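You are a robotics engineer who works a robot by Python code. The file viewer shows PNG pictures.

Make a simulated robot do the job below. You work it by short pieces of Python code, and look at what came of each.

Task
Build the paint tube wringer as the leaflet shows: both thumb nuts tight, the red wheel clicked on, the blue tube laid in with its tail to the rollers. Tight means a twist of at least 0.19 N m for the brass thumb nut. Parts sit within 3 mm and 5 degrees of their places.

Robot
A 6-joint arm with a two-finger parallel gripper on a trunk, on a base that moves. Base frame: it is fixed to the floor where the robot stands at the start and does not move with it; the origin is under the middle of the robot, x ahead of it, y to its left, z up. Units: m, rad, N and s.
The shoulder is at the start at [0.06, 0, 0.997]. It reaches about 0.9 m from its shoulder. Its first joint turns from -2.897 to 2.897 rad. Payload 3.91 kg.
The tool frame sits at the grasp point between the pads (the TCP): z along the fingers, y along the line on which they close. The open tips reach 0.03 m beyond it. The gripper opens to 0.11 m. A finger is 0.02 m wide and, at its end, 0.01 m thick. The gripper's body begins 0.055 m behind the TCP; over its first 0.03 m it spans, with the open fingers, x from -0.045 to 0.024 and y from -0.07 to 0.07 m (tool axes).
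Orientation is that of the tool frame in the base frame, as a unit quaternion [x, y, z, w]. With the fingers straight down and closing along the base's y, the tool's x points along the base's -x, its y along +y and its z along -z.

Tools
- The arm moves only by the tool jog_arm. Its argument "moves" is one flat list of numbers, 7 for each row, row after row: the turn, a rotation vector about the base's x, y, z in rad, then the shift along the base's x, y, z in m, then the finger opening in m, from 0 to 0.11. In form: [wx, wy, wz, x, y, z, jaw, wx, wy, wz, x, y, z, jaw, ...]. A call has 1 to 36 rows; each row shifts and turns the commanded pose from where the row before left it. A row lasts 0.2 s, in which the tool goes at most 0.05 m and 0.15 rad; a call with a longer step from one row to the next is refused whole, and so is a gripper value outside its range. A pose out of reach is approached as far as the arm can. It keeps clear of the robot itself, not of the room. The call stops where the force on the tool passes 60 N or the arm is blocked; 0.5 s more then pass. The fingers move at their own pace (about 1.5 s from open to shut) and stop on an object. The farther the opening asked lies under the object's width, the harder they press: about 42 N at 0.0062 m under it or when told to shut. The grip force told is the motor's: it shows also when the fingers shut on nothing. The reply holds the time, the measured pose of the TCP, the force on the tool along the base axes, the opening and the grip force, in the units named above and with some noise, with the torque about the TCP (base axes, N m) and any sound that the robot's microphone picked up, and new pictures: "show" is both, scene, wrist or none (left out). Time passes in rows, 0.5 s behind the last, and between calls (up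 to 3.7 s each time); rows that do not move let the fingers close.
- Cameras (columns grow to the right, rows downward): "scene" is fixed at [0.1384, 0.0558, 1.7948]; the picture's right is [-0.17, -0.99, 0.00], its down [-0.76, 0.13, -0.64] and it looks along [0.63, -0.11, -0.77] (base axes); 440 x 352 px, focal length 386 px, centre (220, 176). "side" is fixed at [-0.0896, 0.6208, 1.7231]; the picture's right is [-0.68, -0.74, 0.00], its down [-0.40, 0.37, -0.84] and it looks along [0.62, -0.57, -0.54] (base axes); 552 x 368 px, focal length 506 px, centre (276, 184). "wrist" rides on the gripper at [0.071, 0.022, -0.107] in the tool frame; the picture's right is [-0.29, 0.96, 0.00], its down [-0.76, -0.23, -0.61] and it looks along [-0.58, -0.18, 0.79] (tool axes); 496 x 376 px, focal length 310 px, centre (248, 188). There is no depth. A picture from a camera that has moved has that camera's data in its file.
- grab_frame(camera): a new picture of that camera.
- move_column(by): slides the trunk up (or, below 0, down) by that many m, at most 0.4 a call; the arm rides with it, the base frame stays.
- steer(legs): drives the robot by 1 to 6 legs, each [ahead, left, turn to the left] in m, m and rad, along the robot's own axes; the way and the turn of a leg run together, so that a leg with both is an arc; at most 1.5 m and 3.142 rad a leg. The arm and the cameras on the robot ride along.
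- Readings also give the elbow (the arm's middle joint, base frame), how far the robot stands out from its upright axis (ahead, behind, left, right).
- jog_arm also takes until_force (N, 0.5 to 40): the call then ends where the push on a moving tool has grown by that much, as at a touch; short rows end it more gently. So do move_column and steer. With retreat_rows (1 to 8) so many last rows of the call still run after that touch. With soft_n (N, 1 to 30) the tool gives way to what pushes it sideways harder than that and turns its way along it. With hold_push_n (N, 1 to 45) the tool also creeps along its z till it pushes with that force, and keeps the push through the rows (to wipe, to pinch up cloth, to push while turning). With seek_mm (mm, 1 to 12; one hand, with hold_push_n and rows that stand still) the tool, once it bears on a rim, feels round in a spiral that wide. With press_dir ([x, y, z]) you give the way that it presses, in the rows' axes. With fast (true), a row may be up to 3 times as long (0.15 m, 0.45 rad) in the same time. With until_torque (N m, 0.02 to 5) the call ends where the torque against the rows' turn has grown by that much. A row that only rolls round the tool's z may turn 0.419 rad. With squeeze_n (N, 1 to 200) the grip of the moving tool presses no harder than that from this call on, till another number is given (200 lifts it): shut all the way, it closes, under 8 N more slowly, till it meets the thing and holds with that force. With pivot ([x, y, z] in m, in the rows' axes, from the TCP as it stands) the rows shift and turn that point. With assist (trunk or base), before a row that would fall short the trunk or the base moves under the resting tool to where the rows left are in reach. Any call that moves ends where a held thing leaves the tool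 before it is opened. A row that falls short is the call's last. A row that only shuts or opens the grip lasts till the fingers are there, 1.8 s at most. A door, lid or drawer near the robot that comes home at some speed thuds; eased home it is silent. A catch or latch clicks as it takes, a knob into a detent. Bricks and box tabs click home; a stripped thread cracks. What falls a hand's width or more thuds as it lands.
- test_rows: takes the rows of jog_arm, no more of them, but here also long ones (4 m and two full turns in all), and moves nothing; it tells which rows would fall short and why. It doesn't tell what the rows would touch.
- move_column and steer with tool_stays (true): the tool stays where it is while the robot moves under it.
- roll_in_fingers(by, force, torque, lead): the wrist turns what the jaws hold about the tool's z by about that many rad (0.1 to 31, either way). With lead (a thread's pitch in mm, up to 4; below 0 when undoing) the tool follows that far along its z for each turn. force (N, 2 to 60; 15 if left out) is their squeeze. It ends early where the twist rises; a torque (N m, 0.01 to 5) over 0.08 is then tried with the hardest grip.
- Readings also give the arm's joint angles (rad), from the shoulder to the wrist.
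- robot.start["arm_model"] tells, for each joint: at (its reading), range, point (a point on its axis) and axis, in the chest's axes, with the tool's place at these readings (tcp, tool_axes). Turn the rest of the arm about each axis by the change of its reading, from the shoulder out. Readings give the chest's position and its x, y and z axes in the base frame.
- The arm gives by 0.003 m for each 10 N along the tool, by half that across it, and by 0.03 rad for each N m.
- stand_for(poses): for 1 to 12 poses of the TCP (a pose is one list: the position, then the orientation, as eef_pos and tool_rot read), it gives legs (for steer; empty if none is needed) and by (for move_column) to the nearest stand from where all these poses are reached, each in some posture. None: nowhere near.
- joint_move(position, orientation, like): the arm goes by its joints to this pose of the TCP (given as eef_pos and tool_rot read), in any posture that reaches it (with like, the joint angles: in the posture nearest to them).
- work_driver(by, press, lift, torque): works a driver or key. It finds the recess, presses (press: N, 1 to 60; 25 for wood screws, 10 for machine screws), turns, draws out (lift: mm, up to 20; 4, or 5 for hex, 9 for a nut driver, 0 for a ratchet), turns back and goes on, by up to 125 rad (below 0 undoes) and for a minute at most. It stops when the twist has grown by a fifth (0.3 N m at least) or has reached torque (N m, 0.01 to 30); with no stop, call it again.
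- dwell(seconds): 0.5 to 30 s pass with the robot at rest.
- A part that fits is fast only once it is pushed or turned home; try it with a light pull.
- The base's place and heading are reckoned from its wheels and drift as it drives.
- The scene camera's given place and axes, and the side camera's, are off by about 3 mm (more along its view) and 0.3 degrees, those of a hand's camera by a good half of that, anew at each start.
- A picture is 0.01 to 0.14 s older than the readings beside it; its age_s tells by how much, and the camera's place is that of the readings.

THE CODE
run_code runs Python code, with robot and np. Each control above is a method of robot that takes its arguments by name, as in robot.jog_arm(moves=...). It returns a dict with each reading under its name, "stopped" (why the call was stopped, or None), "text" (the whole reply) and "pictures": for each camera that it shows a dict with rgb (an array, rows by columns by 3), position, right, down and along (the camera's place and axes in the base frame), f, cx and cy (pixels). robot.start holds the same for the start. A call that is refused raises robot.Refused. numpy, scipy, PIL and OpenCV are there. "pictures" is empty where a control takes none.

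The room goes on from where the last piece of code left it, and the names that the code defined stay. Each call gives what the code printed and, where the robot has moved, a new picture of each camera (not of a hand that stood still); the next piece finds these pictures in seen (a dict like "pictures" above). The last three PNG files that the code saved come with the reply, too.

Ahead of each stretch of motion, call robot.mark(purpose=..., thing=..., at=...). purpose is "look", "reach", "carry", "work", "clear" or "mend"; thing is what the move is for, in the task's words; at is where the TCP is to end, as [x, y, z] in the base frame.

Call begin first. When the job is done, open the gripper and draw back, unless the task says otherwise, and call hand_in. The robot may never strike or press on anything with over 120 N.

Request:
begin()

```text
The code runs in /workdir/runs/start0.
clock: 0.0
eef_pos: [0.3954, -0.2046, 1.1486]
tool_rot: [-0.002, 1.0, -0.001, 0.001]
force: [-0.4, 0.2, 0.0]
torque: [0.0, 0.0, -0.04]
opening: 0.1099
grip_force: 0.1
joint angles: [0.546, 0.234, 0.0, 1.258, 0.0, 1.648, -0.548]
elbow: [0.1046, -0.0284, 1.3585]
trunk travel left (down, up): [-0.437, 0.153]
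robot x, y, heading: [-0.0012, 0.0, -0.002]
stands out: [0.449, 0.296, 0.296, 0.296]
chest position: [0.0001, 0.0003, 0.9972]
chest axes: [[1.0, 0.0, -0.0003], [0.0, 1.0, -0.0001], [0.0003, 0.0001, 1.0]]
at 0 s; pictures: scene, wrist, side
```

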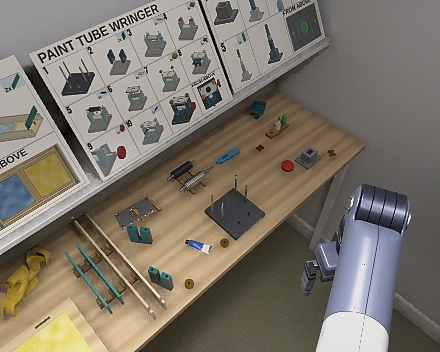

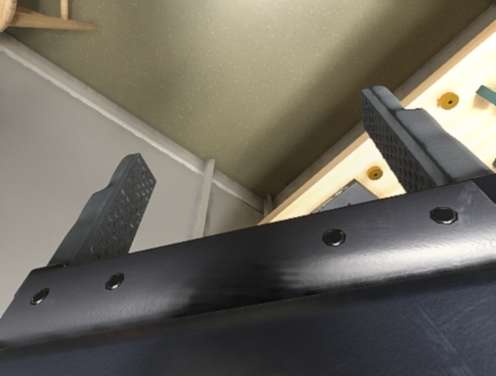

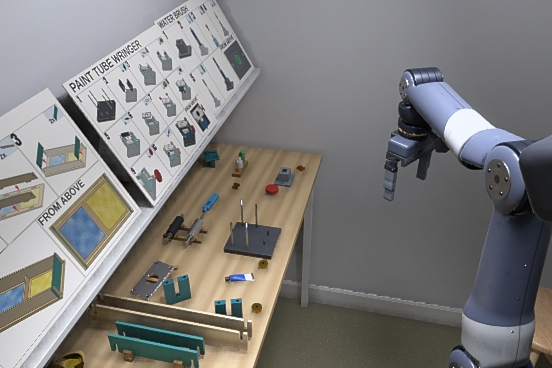

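```python
from PIL import Image
import os
print(os.getcwd())
print(robot.start.keys())
for k,v in robot.start.items():
    if k not in ('pictures',): print(k, v)
P=robot.start['pictures']
for k,v in P.items():
    print(k,{a:b for a,b in v.items() if a!='rgb'})
def crop(rgb,box,s,name):
    im=Image.fromarray(np.asarray(rgb).astype(np.uint8)).crop(box)
    im=im.resize((int(im.width*s),int(im.height*s)),Image.LANCZOS); im.save(name)
crop(P['scene']['rgb'],(20,0,250,190),5,'a.png')
crop(P['side']['rgb'],(55,0,265,215),5,'b.png')
crop(P['scene']['rgb'],(100,90,370,310),4.5,'c.png')
```

```text
/workdir/runs/start0
dict_keys(['stopped', 'text', 'clock', 'eef_pos', 'tool_rot', 'force', 'torque', 'opening', 'grip_force', 'joint angles', 'elbow', 'trunk travel left (down, up)', 'robot x, y, heading', 'stands out', 'chest position', 'chest axes', 'pictures', 'arm_model'])
stopped None
text clock: 0.0
eef_pos: [0.3954, -0.2046, 1.1486]
tool_rot: [-0.002, 1.0, -0.001, 0.001]
force: [-0.4, 0.2, 0.0]
torque: [0.0, 0.0, -0.04]
opening: 0.1099
grip_force: 0.1
joint angles: [0.546, 0.234, 0.0, 1.258, 0.0, 1.648, -0.548]
elbow: [0.1046, -0.0284, 1.3585]
trunk travel left (down, up): [-0.437, 0.153]
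robot x, y, heading: [-0.0012, 0.0, -0.002]
stands out: [0.449, 0.296, 0.296, 0.296]
chest position: [0.0001, 0.0003, 0.9972]
chest axes: [[1.0, 0.0, -0.0003], [0.0, 1.0, -0.0001], [0.0003, 0.0001, 1.0]]
clock 0.0
eef_pos [0.3954, -0.2046, 1.1486]
tool_rot [-0.002, 1.0, -0.001, 0.001]
force [-0.4, 0.2, 0.0]
torque [0.0, 0.0, -0.04]
opening 0.1099
grip_force 0.1
joint angles [0.546, 0.234, 0.0, 1.258, 0.0, 1.648, -0.548]
elbow [0.1046, -0.0284, 1.3585]
trunk travel left (down, up) [-0.437, 0.153]
robot x, y, heading [-0.0012, 0.0, -0.002]
stands out [0.449, 0.296, 0.296, 0.296]
chest position [0.0001, 0.0003, 0.9972]
chest axes [[1.0, 0.0, -0.0003], [0.0, 1.0, -0.0001], [0.0003, 0.0001, 1.0]]
arm_model {'at': [0.54646, 0.23405, 0.0, 1.25873, 0.0, 1.64811, -0.54803], 'range': [[-2.86234, 2.86234], [-1.46608, 2.05949], [0.0, 0.0], [0.03491, 2.6529], [-2.86234, 2.86234], [-2.00713, 2.00713], [-3.00197, 3.00197]], 'point': [[0.0597, -0.0001, -0.1654], [0.0597, -0.0001, 0.0002], [0.0813, -0.0132, 0.1064], [0.1067, -0.0288, 0.3612], [0.2003, -0.0857, 0.3397], [0.3949, -0.2041, 0.3576], [0.395, -0.2041, 0.2876]], 'axis': [[0.0003, 0.0001, -1.0], [0.5196, 0.8544, 0.0002], [0.0, 0.0, 0.0], [0.5196, 0.8544, 0.0002], [0.8518, -0.518, 0.0781], [0.5196, 0.8544, 0.0002], [0.0009, -0.0003, -1.0]], 'slides': [False, False, False, False, False, False, False], 'tcp': [0.3951, -0.2041, 0.1526], 'tool_axes': [[-1.0, -0.0016, -0.0009], [-0.0016, 1.0, -0.0003], [0.0009, -0.0003, -1.0]]}
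scene {'position': array([0.1384, 0.0558, 1.7948]), 'right': array([-0.171 , -0.9853,  0.    ]), 'down': array([-0.7598,  0.1319, -0.6366]), 'along': array([ 0.6272, -0.1089, -0.7712]), 'f': 385.6, 'cx': 220.0, 'cy': 176.0, 'age_s': 0.089}
wrist {'position': array([ 0.3254, -0.1825,  1.2541]), 'right': array([ 0.2892,  0.9572, -0.0011]), 'down': array([ 0.7602, -0.229 ,  0.608 ]), 'along': array([ 0.5818, -0.1767, -0.7939]), 'f': 309.5, 'cx': 248.0, 'cy': 188.0, 'age_s': 0.1}
side {'position': array([-0.0896,  0.6208,  1.7231]), 'right': array([-0.6775, -0.7356,  0.    ]), 'down': array([-0.3981,  0.3666, -0.8409]), 'along': array([ 0.6185, -0.5697, -0.5412]), 'f': 505.5, 'cx': 276.0, 'cy': 184.0, 'age_s': 0.095}
at 0 s; pictures: a.png, b.png, c.png
```

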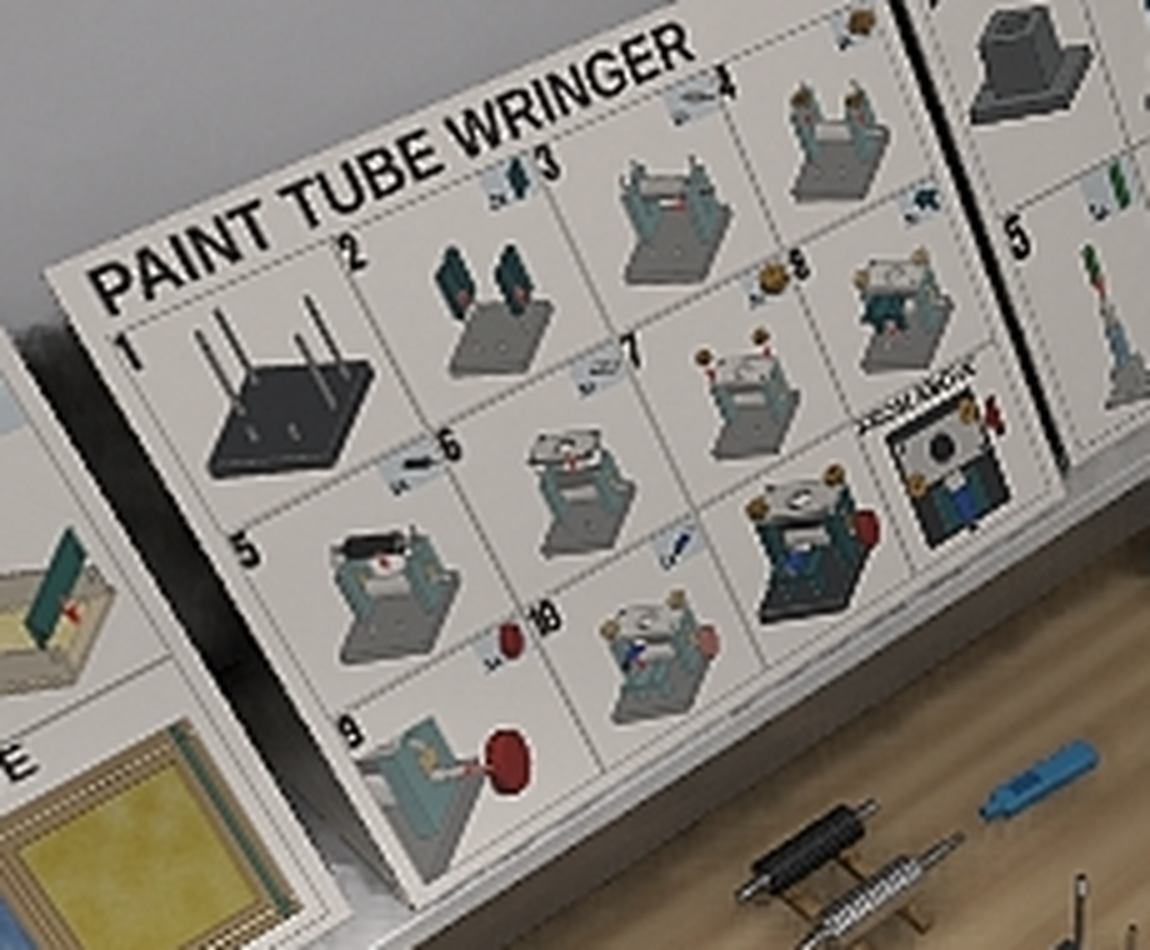

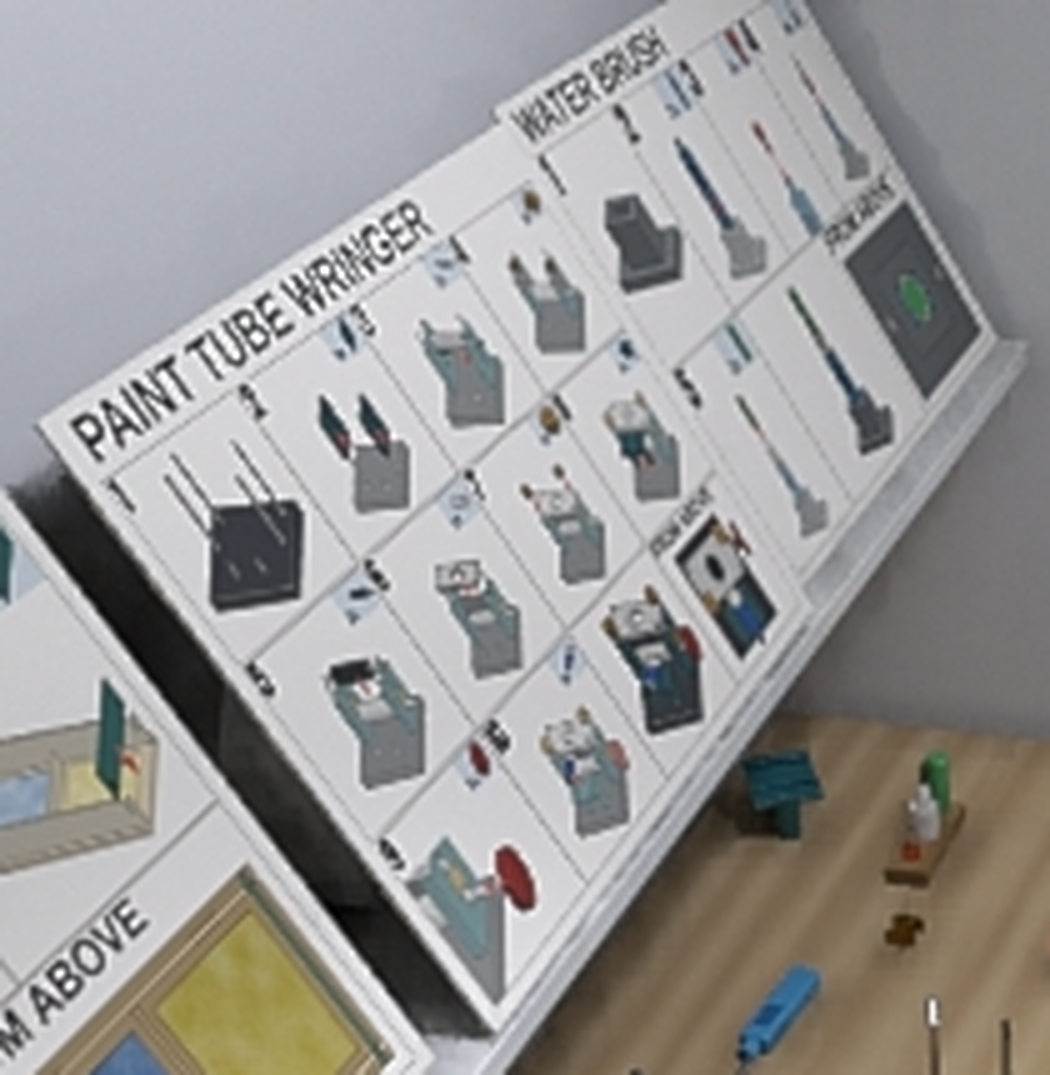

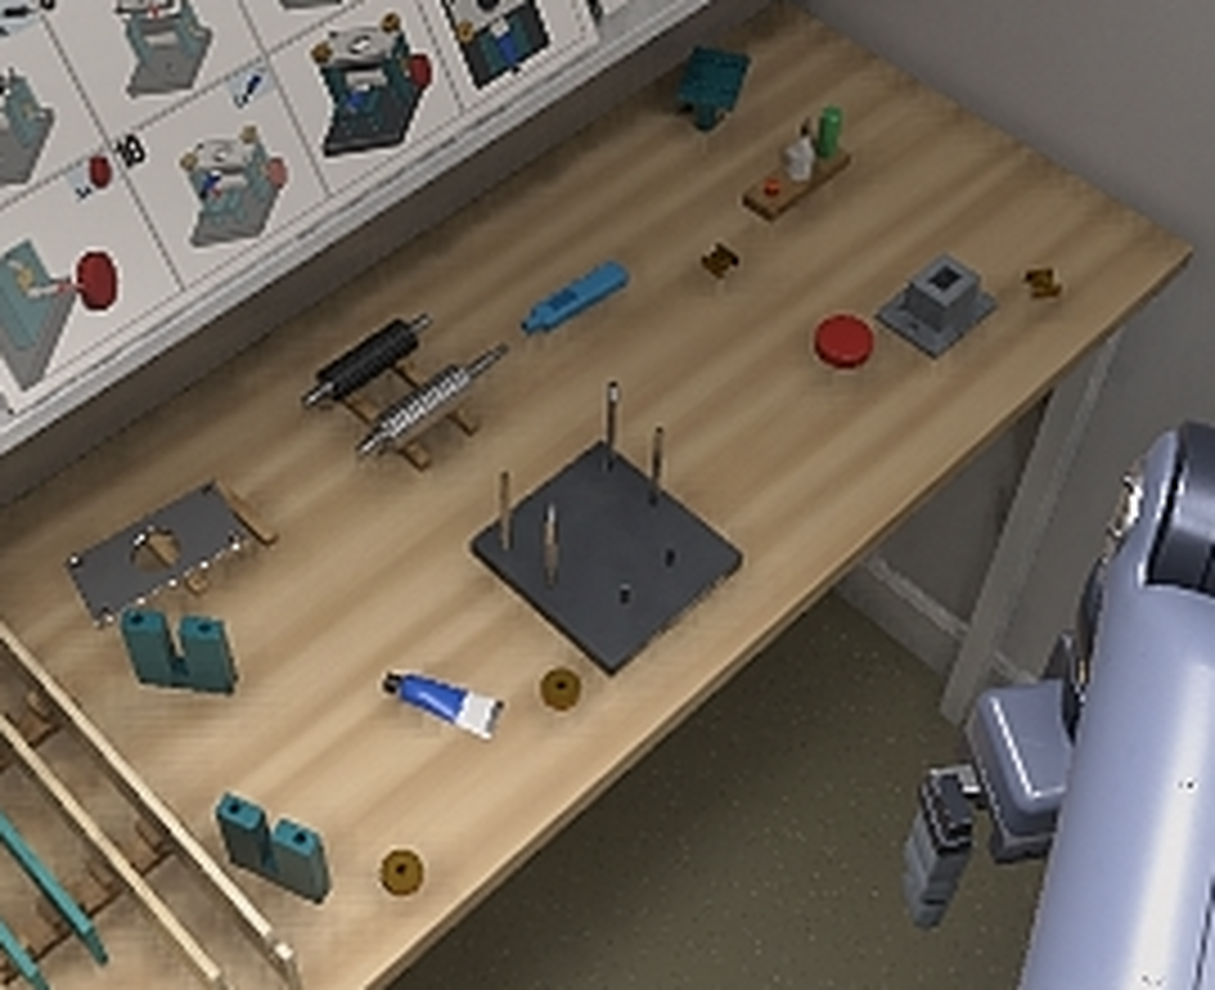

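```python
import cv2, time
def avg(cam,n=12):
    fr=[]
    for i in range(n):
        r=robot.grab_frame(camera=cam)
        p=r['pictures'][cam]; fr.append(np.asarray(p['rgb']).astype(np.float32))
    q=dict(p); q['rgb']=np.mean(fr,0); q['std']=np.std(fr,0).mean(); q['clock']=r.get('clock')
    return q
t=time.time()
S0=avg('scene',16); D0=avg('side',16); W0=avg('wrist',4)
print(time.time()-t,S0['std'],D0['std'],S0['clock'],D0['clock'])
print(robot.grab_frame(camera='scene')['text'])
def crop(rgb,box,s,name):
    a=np.clip(np.asarray(rgb,dtype=np.float32),0,255)[box[1]:box[3],box[0]:box[2]]
    a=cv2.resize(a,None,fx=s,fy=s,interpolation=cv2.INTER_CUBIC)
    Image.fromarray(np.clip(a,0,255).astype(np.uint8)).save(name)
crop(S0['rgb'],(20,0,250,190),5,'a.png')
crop(D0['rgb'],(120,135,330,325),5.5,'b.png')
crop(S0['rgb'],(100,90,370,310),4.5,'c.png')
```

```text
6.281096696853638 0.72863317 0.7277834 None None
taken
at 0 s; pictures: a.png, b.png, c.png
```

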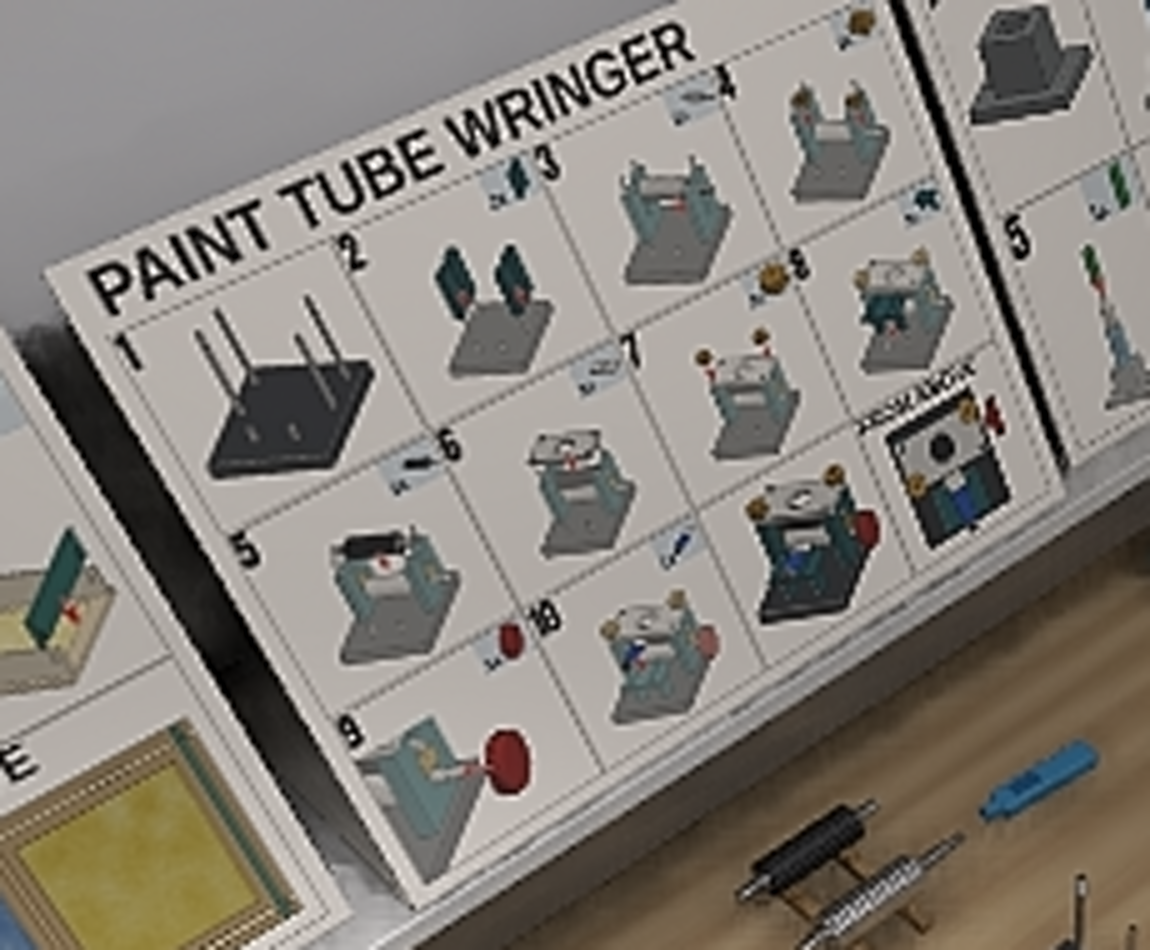

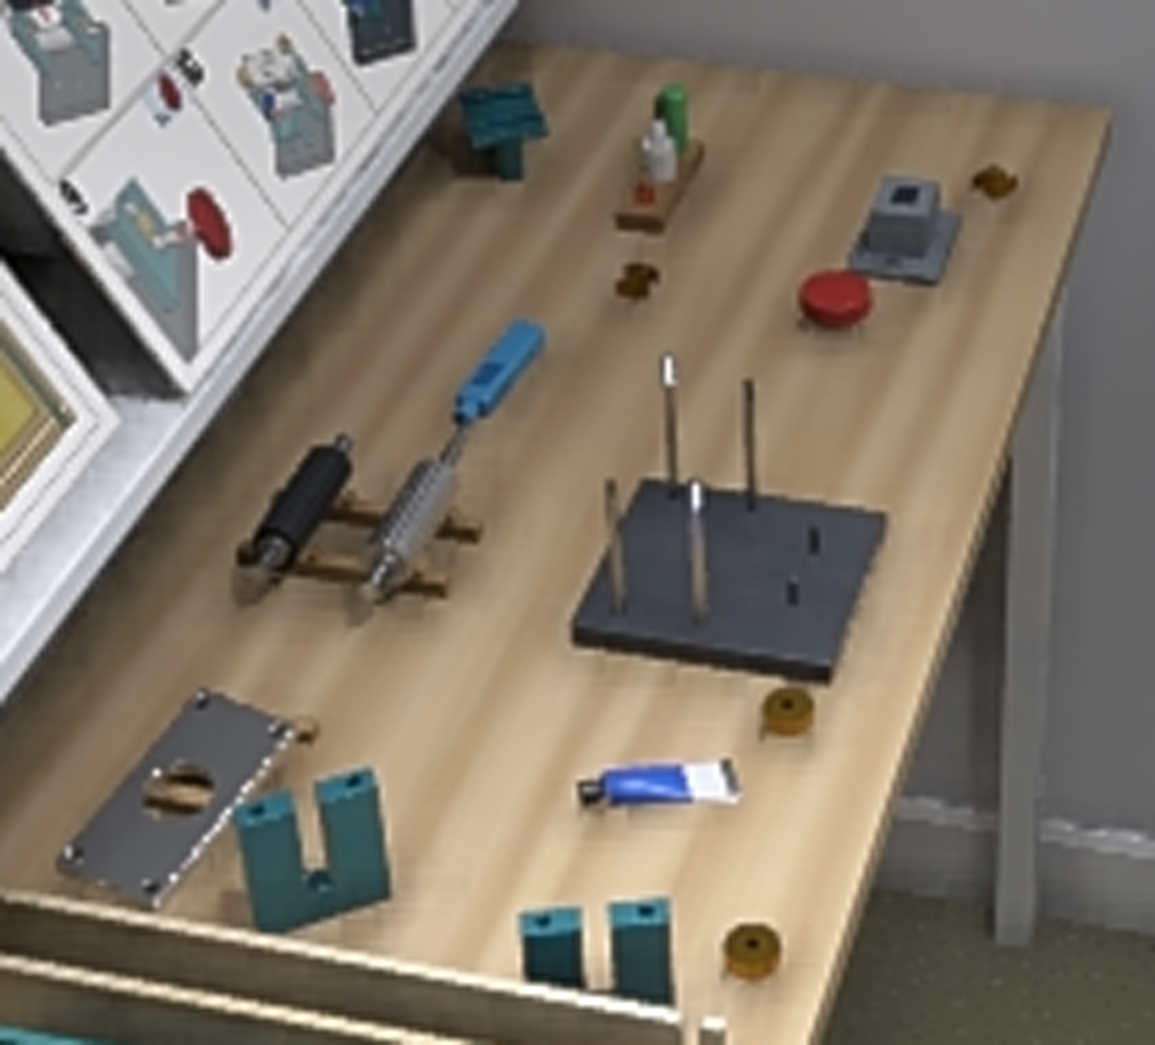

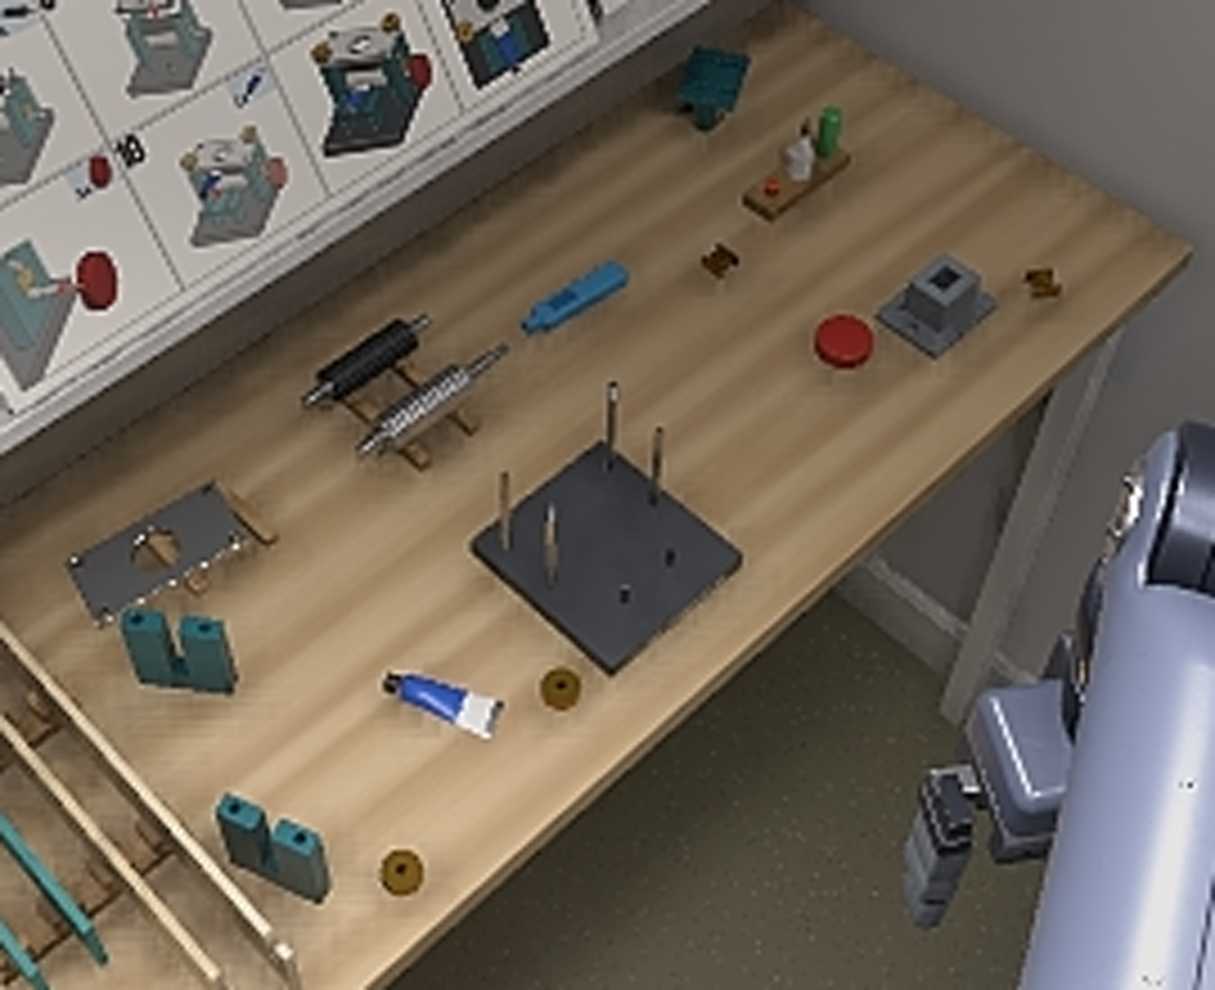

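```python
from scipy.spatial.transform import Rotation as Rot
np.set_printoptions(precision=4,suppress=True,linewidth=150)
def ray(c,u,v):
    d=np.array(c['along'])+np.array(c['right'])*(u-c['cx'])/c['f']+np.array(c['down'])*(v-c['cy'])/c['f']
    return np.array(c['position'],float),d/np.linalg.norm(d)
def proj(c,p):
    q=np.asarray(p,float)-c['position']; z=q@c['along']
    return np.stack([c['cx']+c['f']*(q@c['right'])/z, c['cy']+c['f']*(q@c['down'])/z],-1)
def tri(obs):
    A=np.zeros((3,3));b=np.zeros(3)
    for c,u,v in obs:
        o,d=ray(c,u,v);M=np.eye(3)-np.outer(d,d);A+=M;b+=M@o
    p=np.linalg.solve(A,b)
    return p,[np.round(proj(c,p)-[u,v],2) for c,u,v in obs]
def onz(c,u,v,z):
    o,d=ray(c,u,v);return o+d*(z-o[2])/d[2]
sc=lambda x,y:(S0,100+x/4.5,90+y/4.5)
sd=lambda x,y:(D0,120+x/5.5,135+y/5.5)
pts={'tablecorner':((1191,248),(1111,108)),
'baseL':((472,543),(574,625)),'baseF':((611,663),(832,665)),'baseR':((743,555),(886,514)),'baseB':((601,441),(644,480)),
'rod1':((505,472),(610,480)),'rod2':((551,505),(695,482)),'rod3':((613,383),(668,355)),'rod4':((659,428),(748,379)),
'nut1':((561,686),(787,704)),'nut2':((401,869),(752,944)),'wheel':((844,337),(835,291)),
'bush1':((720,261),(637,281)),'bush2':((1043,283),(995,182)),'tubecap':((392,684),(590,792)),
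'cheek1a':((141,619),(257,810)),'cheek1b':((203,628),(353,781)),'cheek2a':((236,808),(543,921)),'cheek2b':((300,836),(647,911)),
'plate1':((77,562),(72,852)),'plate2':((208,489),(203,701)),'plate3':((106,615),(152,886)),'tray':((715,75),(503,112))}
for k,(a,b) in pts.items():
    print(k,*tri([sc(*a),sd(*b)]))
sa=lambda x,y:(S0,20+x/5,y/5); sb=lambda x,y:(D0,55+x/5,y/5)
for k,(a,b) in {'TL':((45,270),(38,425)),'BL':((415,908),(495,1035)),'BR':((1065,495),(810,605))}.items():
    print(k,*tri([sa(*a),sb(*b)]))
```

```text
tablecorner [ 1.01   -0.6271  0.7892] [array([-0.03, -0.08]), array([0.11, 0.07])]
baseL [ 0.815  -0.0144  0.8026] [array([0.14, 0.22]), array([-0.2 , -0.15])]
baseF [ 0.7044 -0.0907  0.8023] [array([0.36, 0.57]), array([-0.56, -0.37])]
baseR [ 0.7756 -0.1967  0.8002] [array([0.03, 0.02]), array([0.01, 0.  ])]
baseB [ 0.8888 -0.1198  0.8002] [array([0.15, 0.23]), array([-0.2 , -0.16])]
rod1 [ 0.8089 -0.038   0.8866] [array([0.18, 0.31]), array([-0.27, -0.21])]
rod2 [ 0.7722 -0.0621  0.8938] [array([0.28, 0.46]), array([-0.42, -0.32])]
rod3 [ 0.8632 -0.1203  0.8962] [array([0.16, 0.27]), array([-0.23, -0.18])]
rod4 [ 0.8268 -0.1443  0.888 ] [array([0.13, 0.2 ]), array([-0.16, -0.13])]
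nut1 [ 0.6951 -0.0546  0.8028] [array([-0.01, -0.03]), array([0.06, 0.03])]
nut2 [0.5869 0.0625 0.8039] [array([0.16, 0.26]), array([-0.24, -0.16])]
wheel [ 0.9521 -0.3195  0.8048] [array([0.08, 0.1 ]), array([-0.07, -0.06])]
bush1 [ 1.0556 -0.249   0.7937] [array([0.09, 0.13]), array([-0.1 , -0.08])]
bush2 [ 0.9889 -0.4935  0.7942] [array([0.03, 0.02]), array([0.01, 0.  ])]
tubecap [0.7162 0.0529 0.7992] [array([0.18, 0.3 ]), array([-0.28, -0.2 ])]
cheek1a [0.7564 0.2037 0.8569] [array([0.13, 0.22]), array([-0.21, -0.17])]
cheek1b [0.7393 0.1646 0.8617] [array([0.24, 0.42]), array([-0.41, -0.32])]
cheek2a [0.6156 0.1523 0.8592] [array([0.13, 0.23]), array([-0.22, -0.16])]
cheek2b [0.591  0.1167 0.8595] [array([0.27, 0.47]), array([-0.46, -0.32])]
plate1 [0.8468 0.2544 0.8002] [array([0.2 , 0.36]), array([-0.37, -0.3 ])]
plate2 [0.8831 0.1611 0.8133] [array([0.29, 0.52]), array([-0.51, -0.43])]
plate3 [0.8044 0.2367 0.7966] [array([-0.02, -0.04]), array([0.06, 0.05])]
tray [ 1.2453 -0.289   0.8192] [array([0.2 , 0.37]), array([-0.3 , -0.28])]
TL [0.8471 0.3065 1.3673] [array([0.88, 1.57]), array([-1.06, -1.43])]
BL [0.7221 0.2232 1.1098] [array([0.47, 0.84]), array([-0.74, -0.69])]
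BR [ 0.9605 -0.1234  1.1099] [array([0.03, 0.04]), array([-0.01, -0.01])]
at 0 s; pictures: none, as the robot has not moved
```

```python
crop(S0['rgb'],(0,0,440,352),3,'a.png')
crop(D0['rgb'],(0,0,552,368),2.6,'b.png')
crop(W0['rgb'],(0,0,496,376),2.4,'c.png')
```

```text
at 0 s; pictures: a.png, b.png, c.png
```

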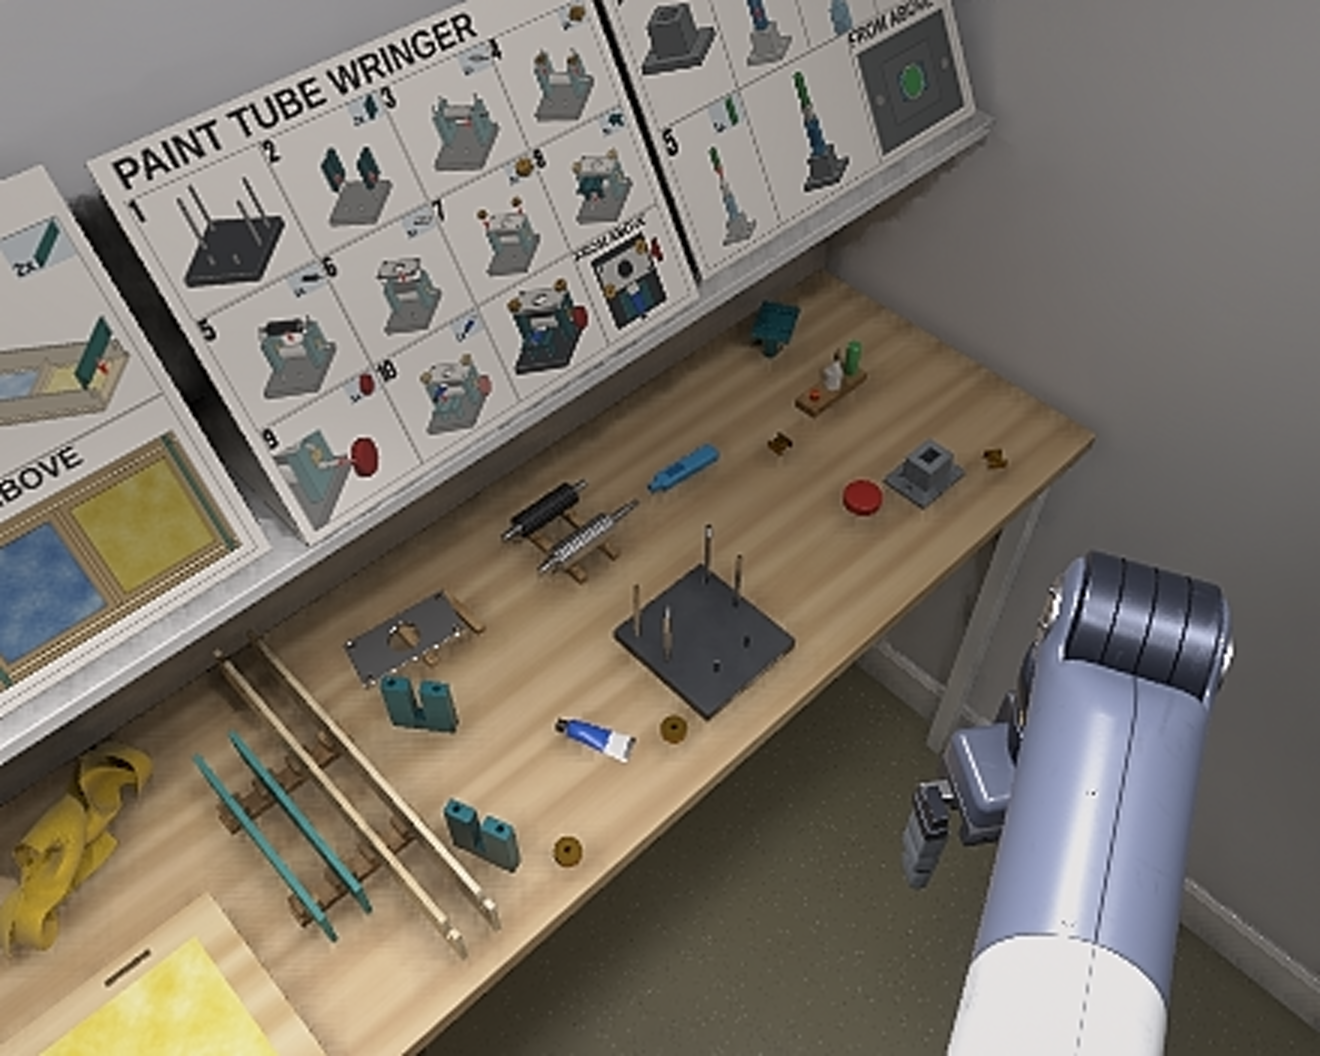

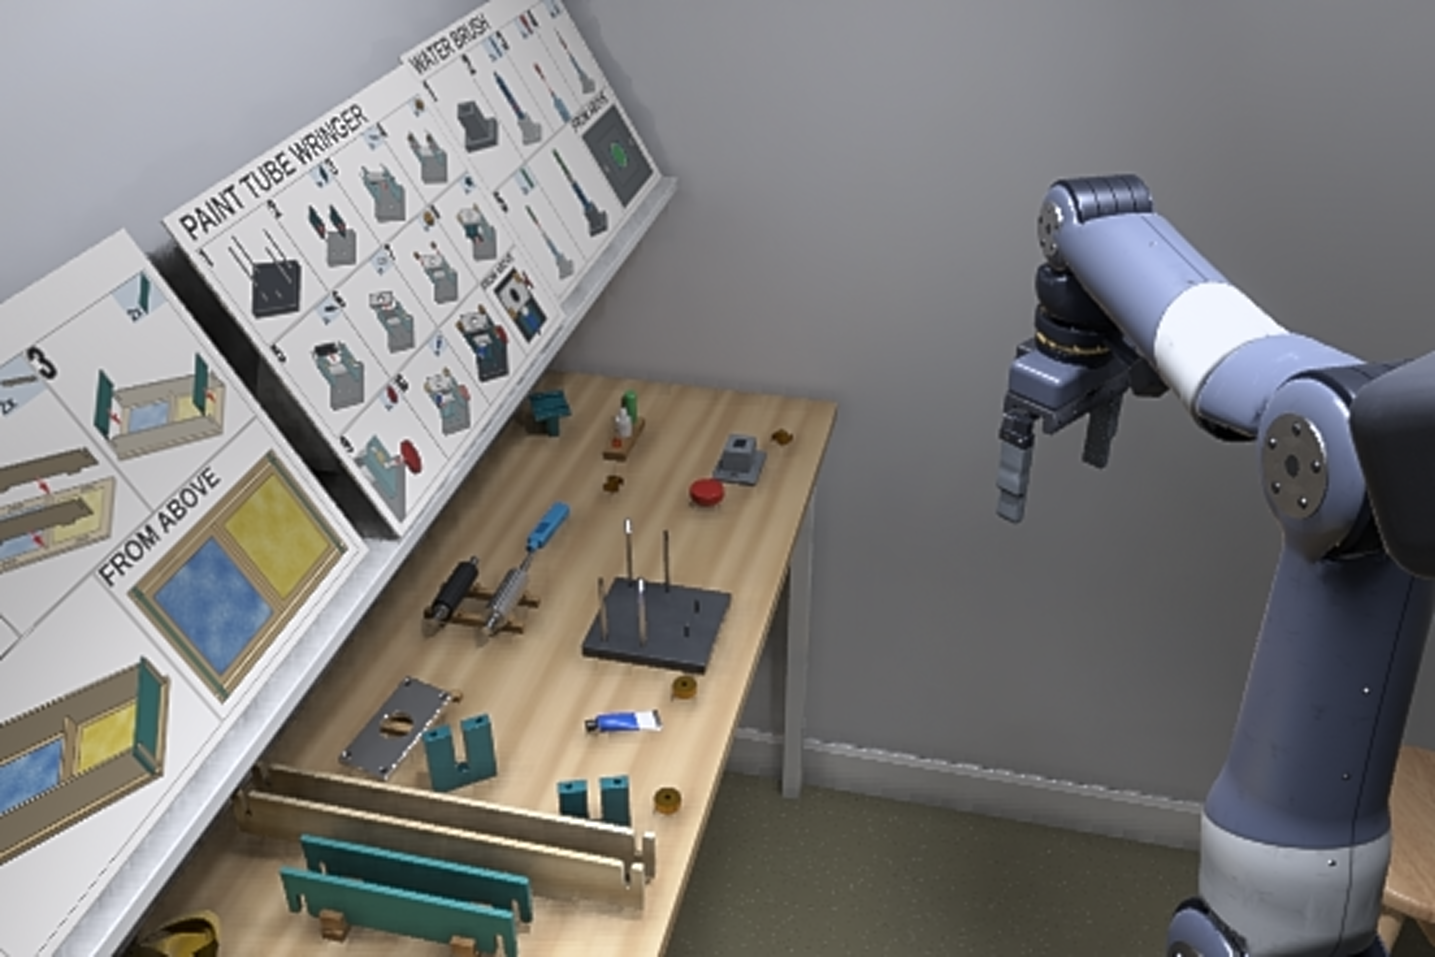

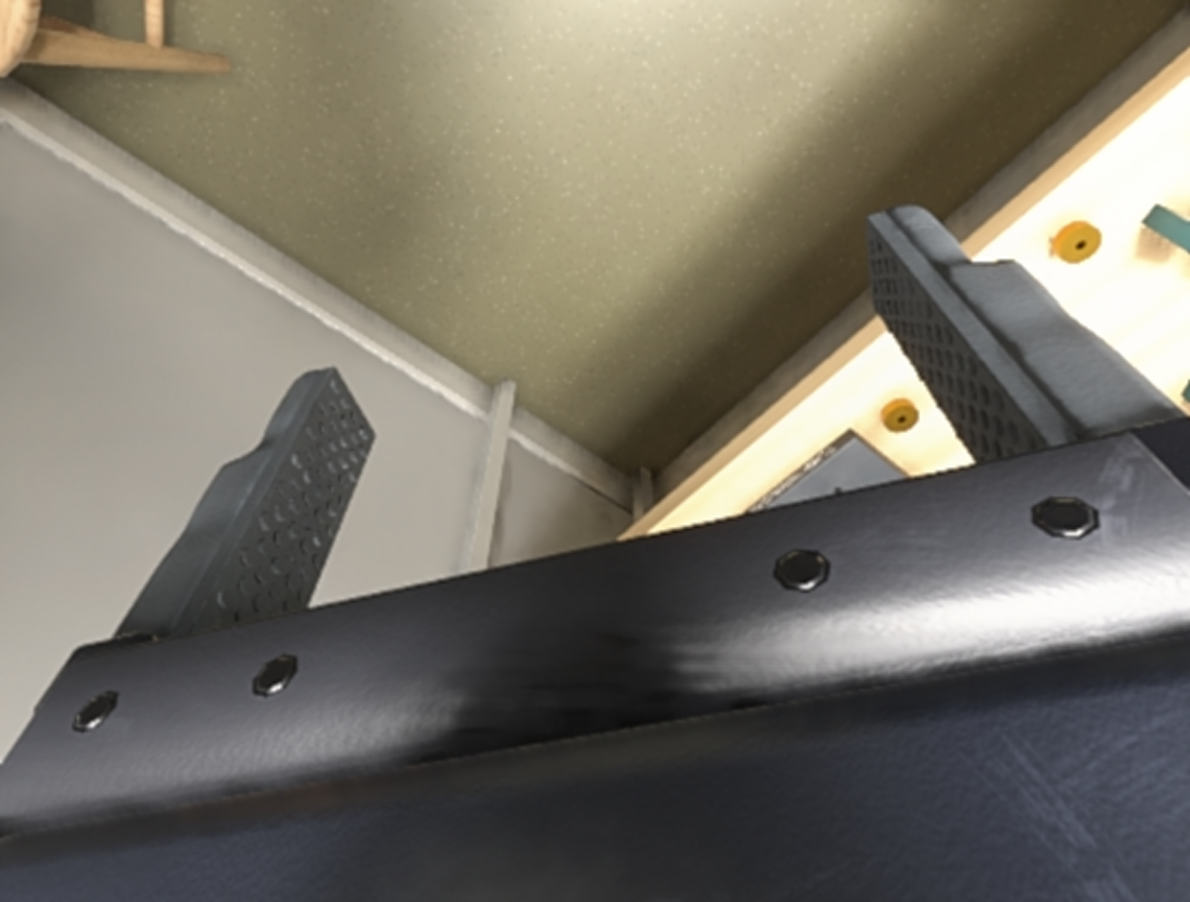

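```python
s3=lambda x,y:(S0,x/3,y/3); d3=lambda x,y:(D0,x/2.6,y/2.6)
ZT=0.788
e1=onz(*s3(1094,436),ZT); e2=onz(*s3(400,1056),ZT); e3=onz(*d3(837,402),ZT); e4=onz(*d3(658,957),ZT)
print(e1,e2,e3,e4)
U=(e1-e2)+(e3-e4);U/=np.linalg.norm(U); N=np.array([-U[1],U[0],0]); print(U,N,np.arctan2(N[1],N[0]))
T=lambda p:np.array([p@U,p@N,p[2]])
print([T(e) for e in (e1,e2,e3,e4)])
print('back corner',T(onz(*s3(823,268),ZT)), T(onz(*s3(0,803),ZT)))
for k,(a,b) in {'ledge end top':((990,119),(677,179)),'ledge end bot':((991,130),(676,190)),'WB BR':((979,112),(661,176)),'BL':((309,545),(401,538)),'left BR':((272,548),(370,551)),'left TR':((43,166),(124,229)),'TL':((87,161),(162,217)),'wrist5':((1052,608),(1049,228))}.items():
    p,r=tri([s3(*a),d3(*b)]);print(k,p,T(p),r)
for k,(a,b) in pts.items():
    print(k,T(tri([sc(*a),sd(*b)])[0]))
def ortho(c,o,ex,ey,w,h,res,name=None):
    xs=(np.arange(int(w/res))+.5)*res; ys=(np.arange(int(h/res))+.5)*res
    G=o+xs[None,:,None]*ex+ys[:,None,None]*ey
    uv=proj(c,G).astype(np.float32)-0.5
    im=cv2.remap(np.asarray(c['rgb'],np.float32),uv[...,0],uv[...,1],cv2.INTER_CUBIC)
    im=np.clip(im,0,255).astype(np.uint8)
    if name: Image.fromarray(im).save(name)
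    return im
ortho(S0,0.1*U+0.95*N+[0,0,0.8],U,-N,1.05,0.52,0.0007,'a.png')
ortho(D0,0.1*U+0.95*N+[0,0,0.8],U,-N,1.05,0.52,0.0007,'b.png')
TL=tri([s3(87,161),d3(162,217)])[0];BL=tri([s3(309,545),d3(401,538)])[0]
dn=(BL-TL);dn-=U*(dn@U);dn/=np.linalg.norm(dn)
ortho(S0,TL-0.01*dn,U,dn,0.44,0.32,0.0003,'c.png')
```

```text
[ 1.0095 -0.6275  0.788 ] [0.4407 0.2196 0.788 ] [ 1.0122 -0.6287  0.788 ] [0.4668 0.1763 0.788 ]
[ 0.5591 -0.8291  0.    ] [0.8291 0.5591 0.    ] 0.5933461481566056
[array([1.0847, 0.4861, 0.788 ]), array([0.0644, 0.4882, 0.788 ]), array([1.0872, 0.4877, 0.788 ]), array([0.1149, 0.4856, 0.788 ])]
back corner [1.0933 0.9258 0.788 ] [-0.0753  0.934   0.788 ]
ledge end top [ 1.2044 -0.495   1.1054] [1.0838 0.7218 1.1054] [array([0.26, 0.58]), array([-0.36, -0.41])]
ledge end bot [ 1.2202 -0.507   1.082 ] [1.1027 0.7282 1.082 ] [array([0.18, 0.37]), array([-0.23, -0.26])]
WB BR [ 1.2315 -0.492   1.101 ] [1.0965 0.7459 1.101 ] [array([-0.06, -0.2 ]), array([0.16, 0.17])]
BL [0.7214 0.2231 1.1103] [0.2184 0.7228 1.1103] [array([0.48, 0.86]), array([-0.76, -0.7 ])]
left BR [0.7232 0.2505 1.1101] [0.1967 0.7396 1.1101] [array([0.53, 0.94]), array([-0.85, -0.79])]
left TR [0.8477 0.334  1.3679] [0.1971 0.8895 1.3679] [array([0.7 , 1.21]), array([-0.84, -1.11])]
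TL [0.8465 0.3062 1.3695] [0.2195 0.873  1.3695] [array([0.6 , 1.06]), array([-0.72, -0.96])]
wrist5 [ 0.4178 -0.1788  1.3539] [0.3818 0.2464 1.3539] [array([0.05, 0.04]), array([0., 0.])]
tablecorner [1.0847 0.4867 0.7892]
baseL [0.4677 0.6676 0.8026]
baseF [0.4691 0.5333 0.8023]
baseR [0.5968 0.5331 0.8002]
baseB [0.5963 0.6699 0.8002]
rod1 [0.4838 0.6494 0.8866]
rod2 [0.4832 0.6055 0.8938]
rod3 [0.5824 0.6484 0.8962]
rod4 [0.5819 0.6048 0.888 ]
nut1 [0.4339 0.5457 0.8028]
nut2 [0.2764 0.5215 0.8039]
wheel [0.7972 0.6107 0.8048]
bush1 [0.7967 0.7359 0.7937]
bush2 [0.9621 0.544  0.7942]
tubecap [0.3567 0.6234 0.7992]
cheek1a [0.2541 0.741  0.8569]
cheek1b [0.2769 0.7049 0.8617]
cheek2a [0.218  0.5955 0.8592]
cheek2b [0.2337 0.5552 0.8595]
plate1 [0.2626 0.8443 0.8002]
plate2 [0.3602 0.8222 0.8133]
plate3 [0.2535 0.7992 0.7966]
tray [0.9359 0.8709 0.8192]
at 0 s; pictures: a.png, b.png, c.png
```

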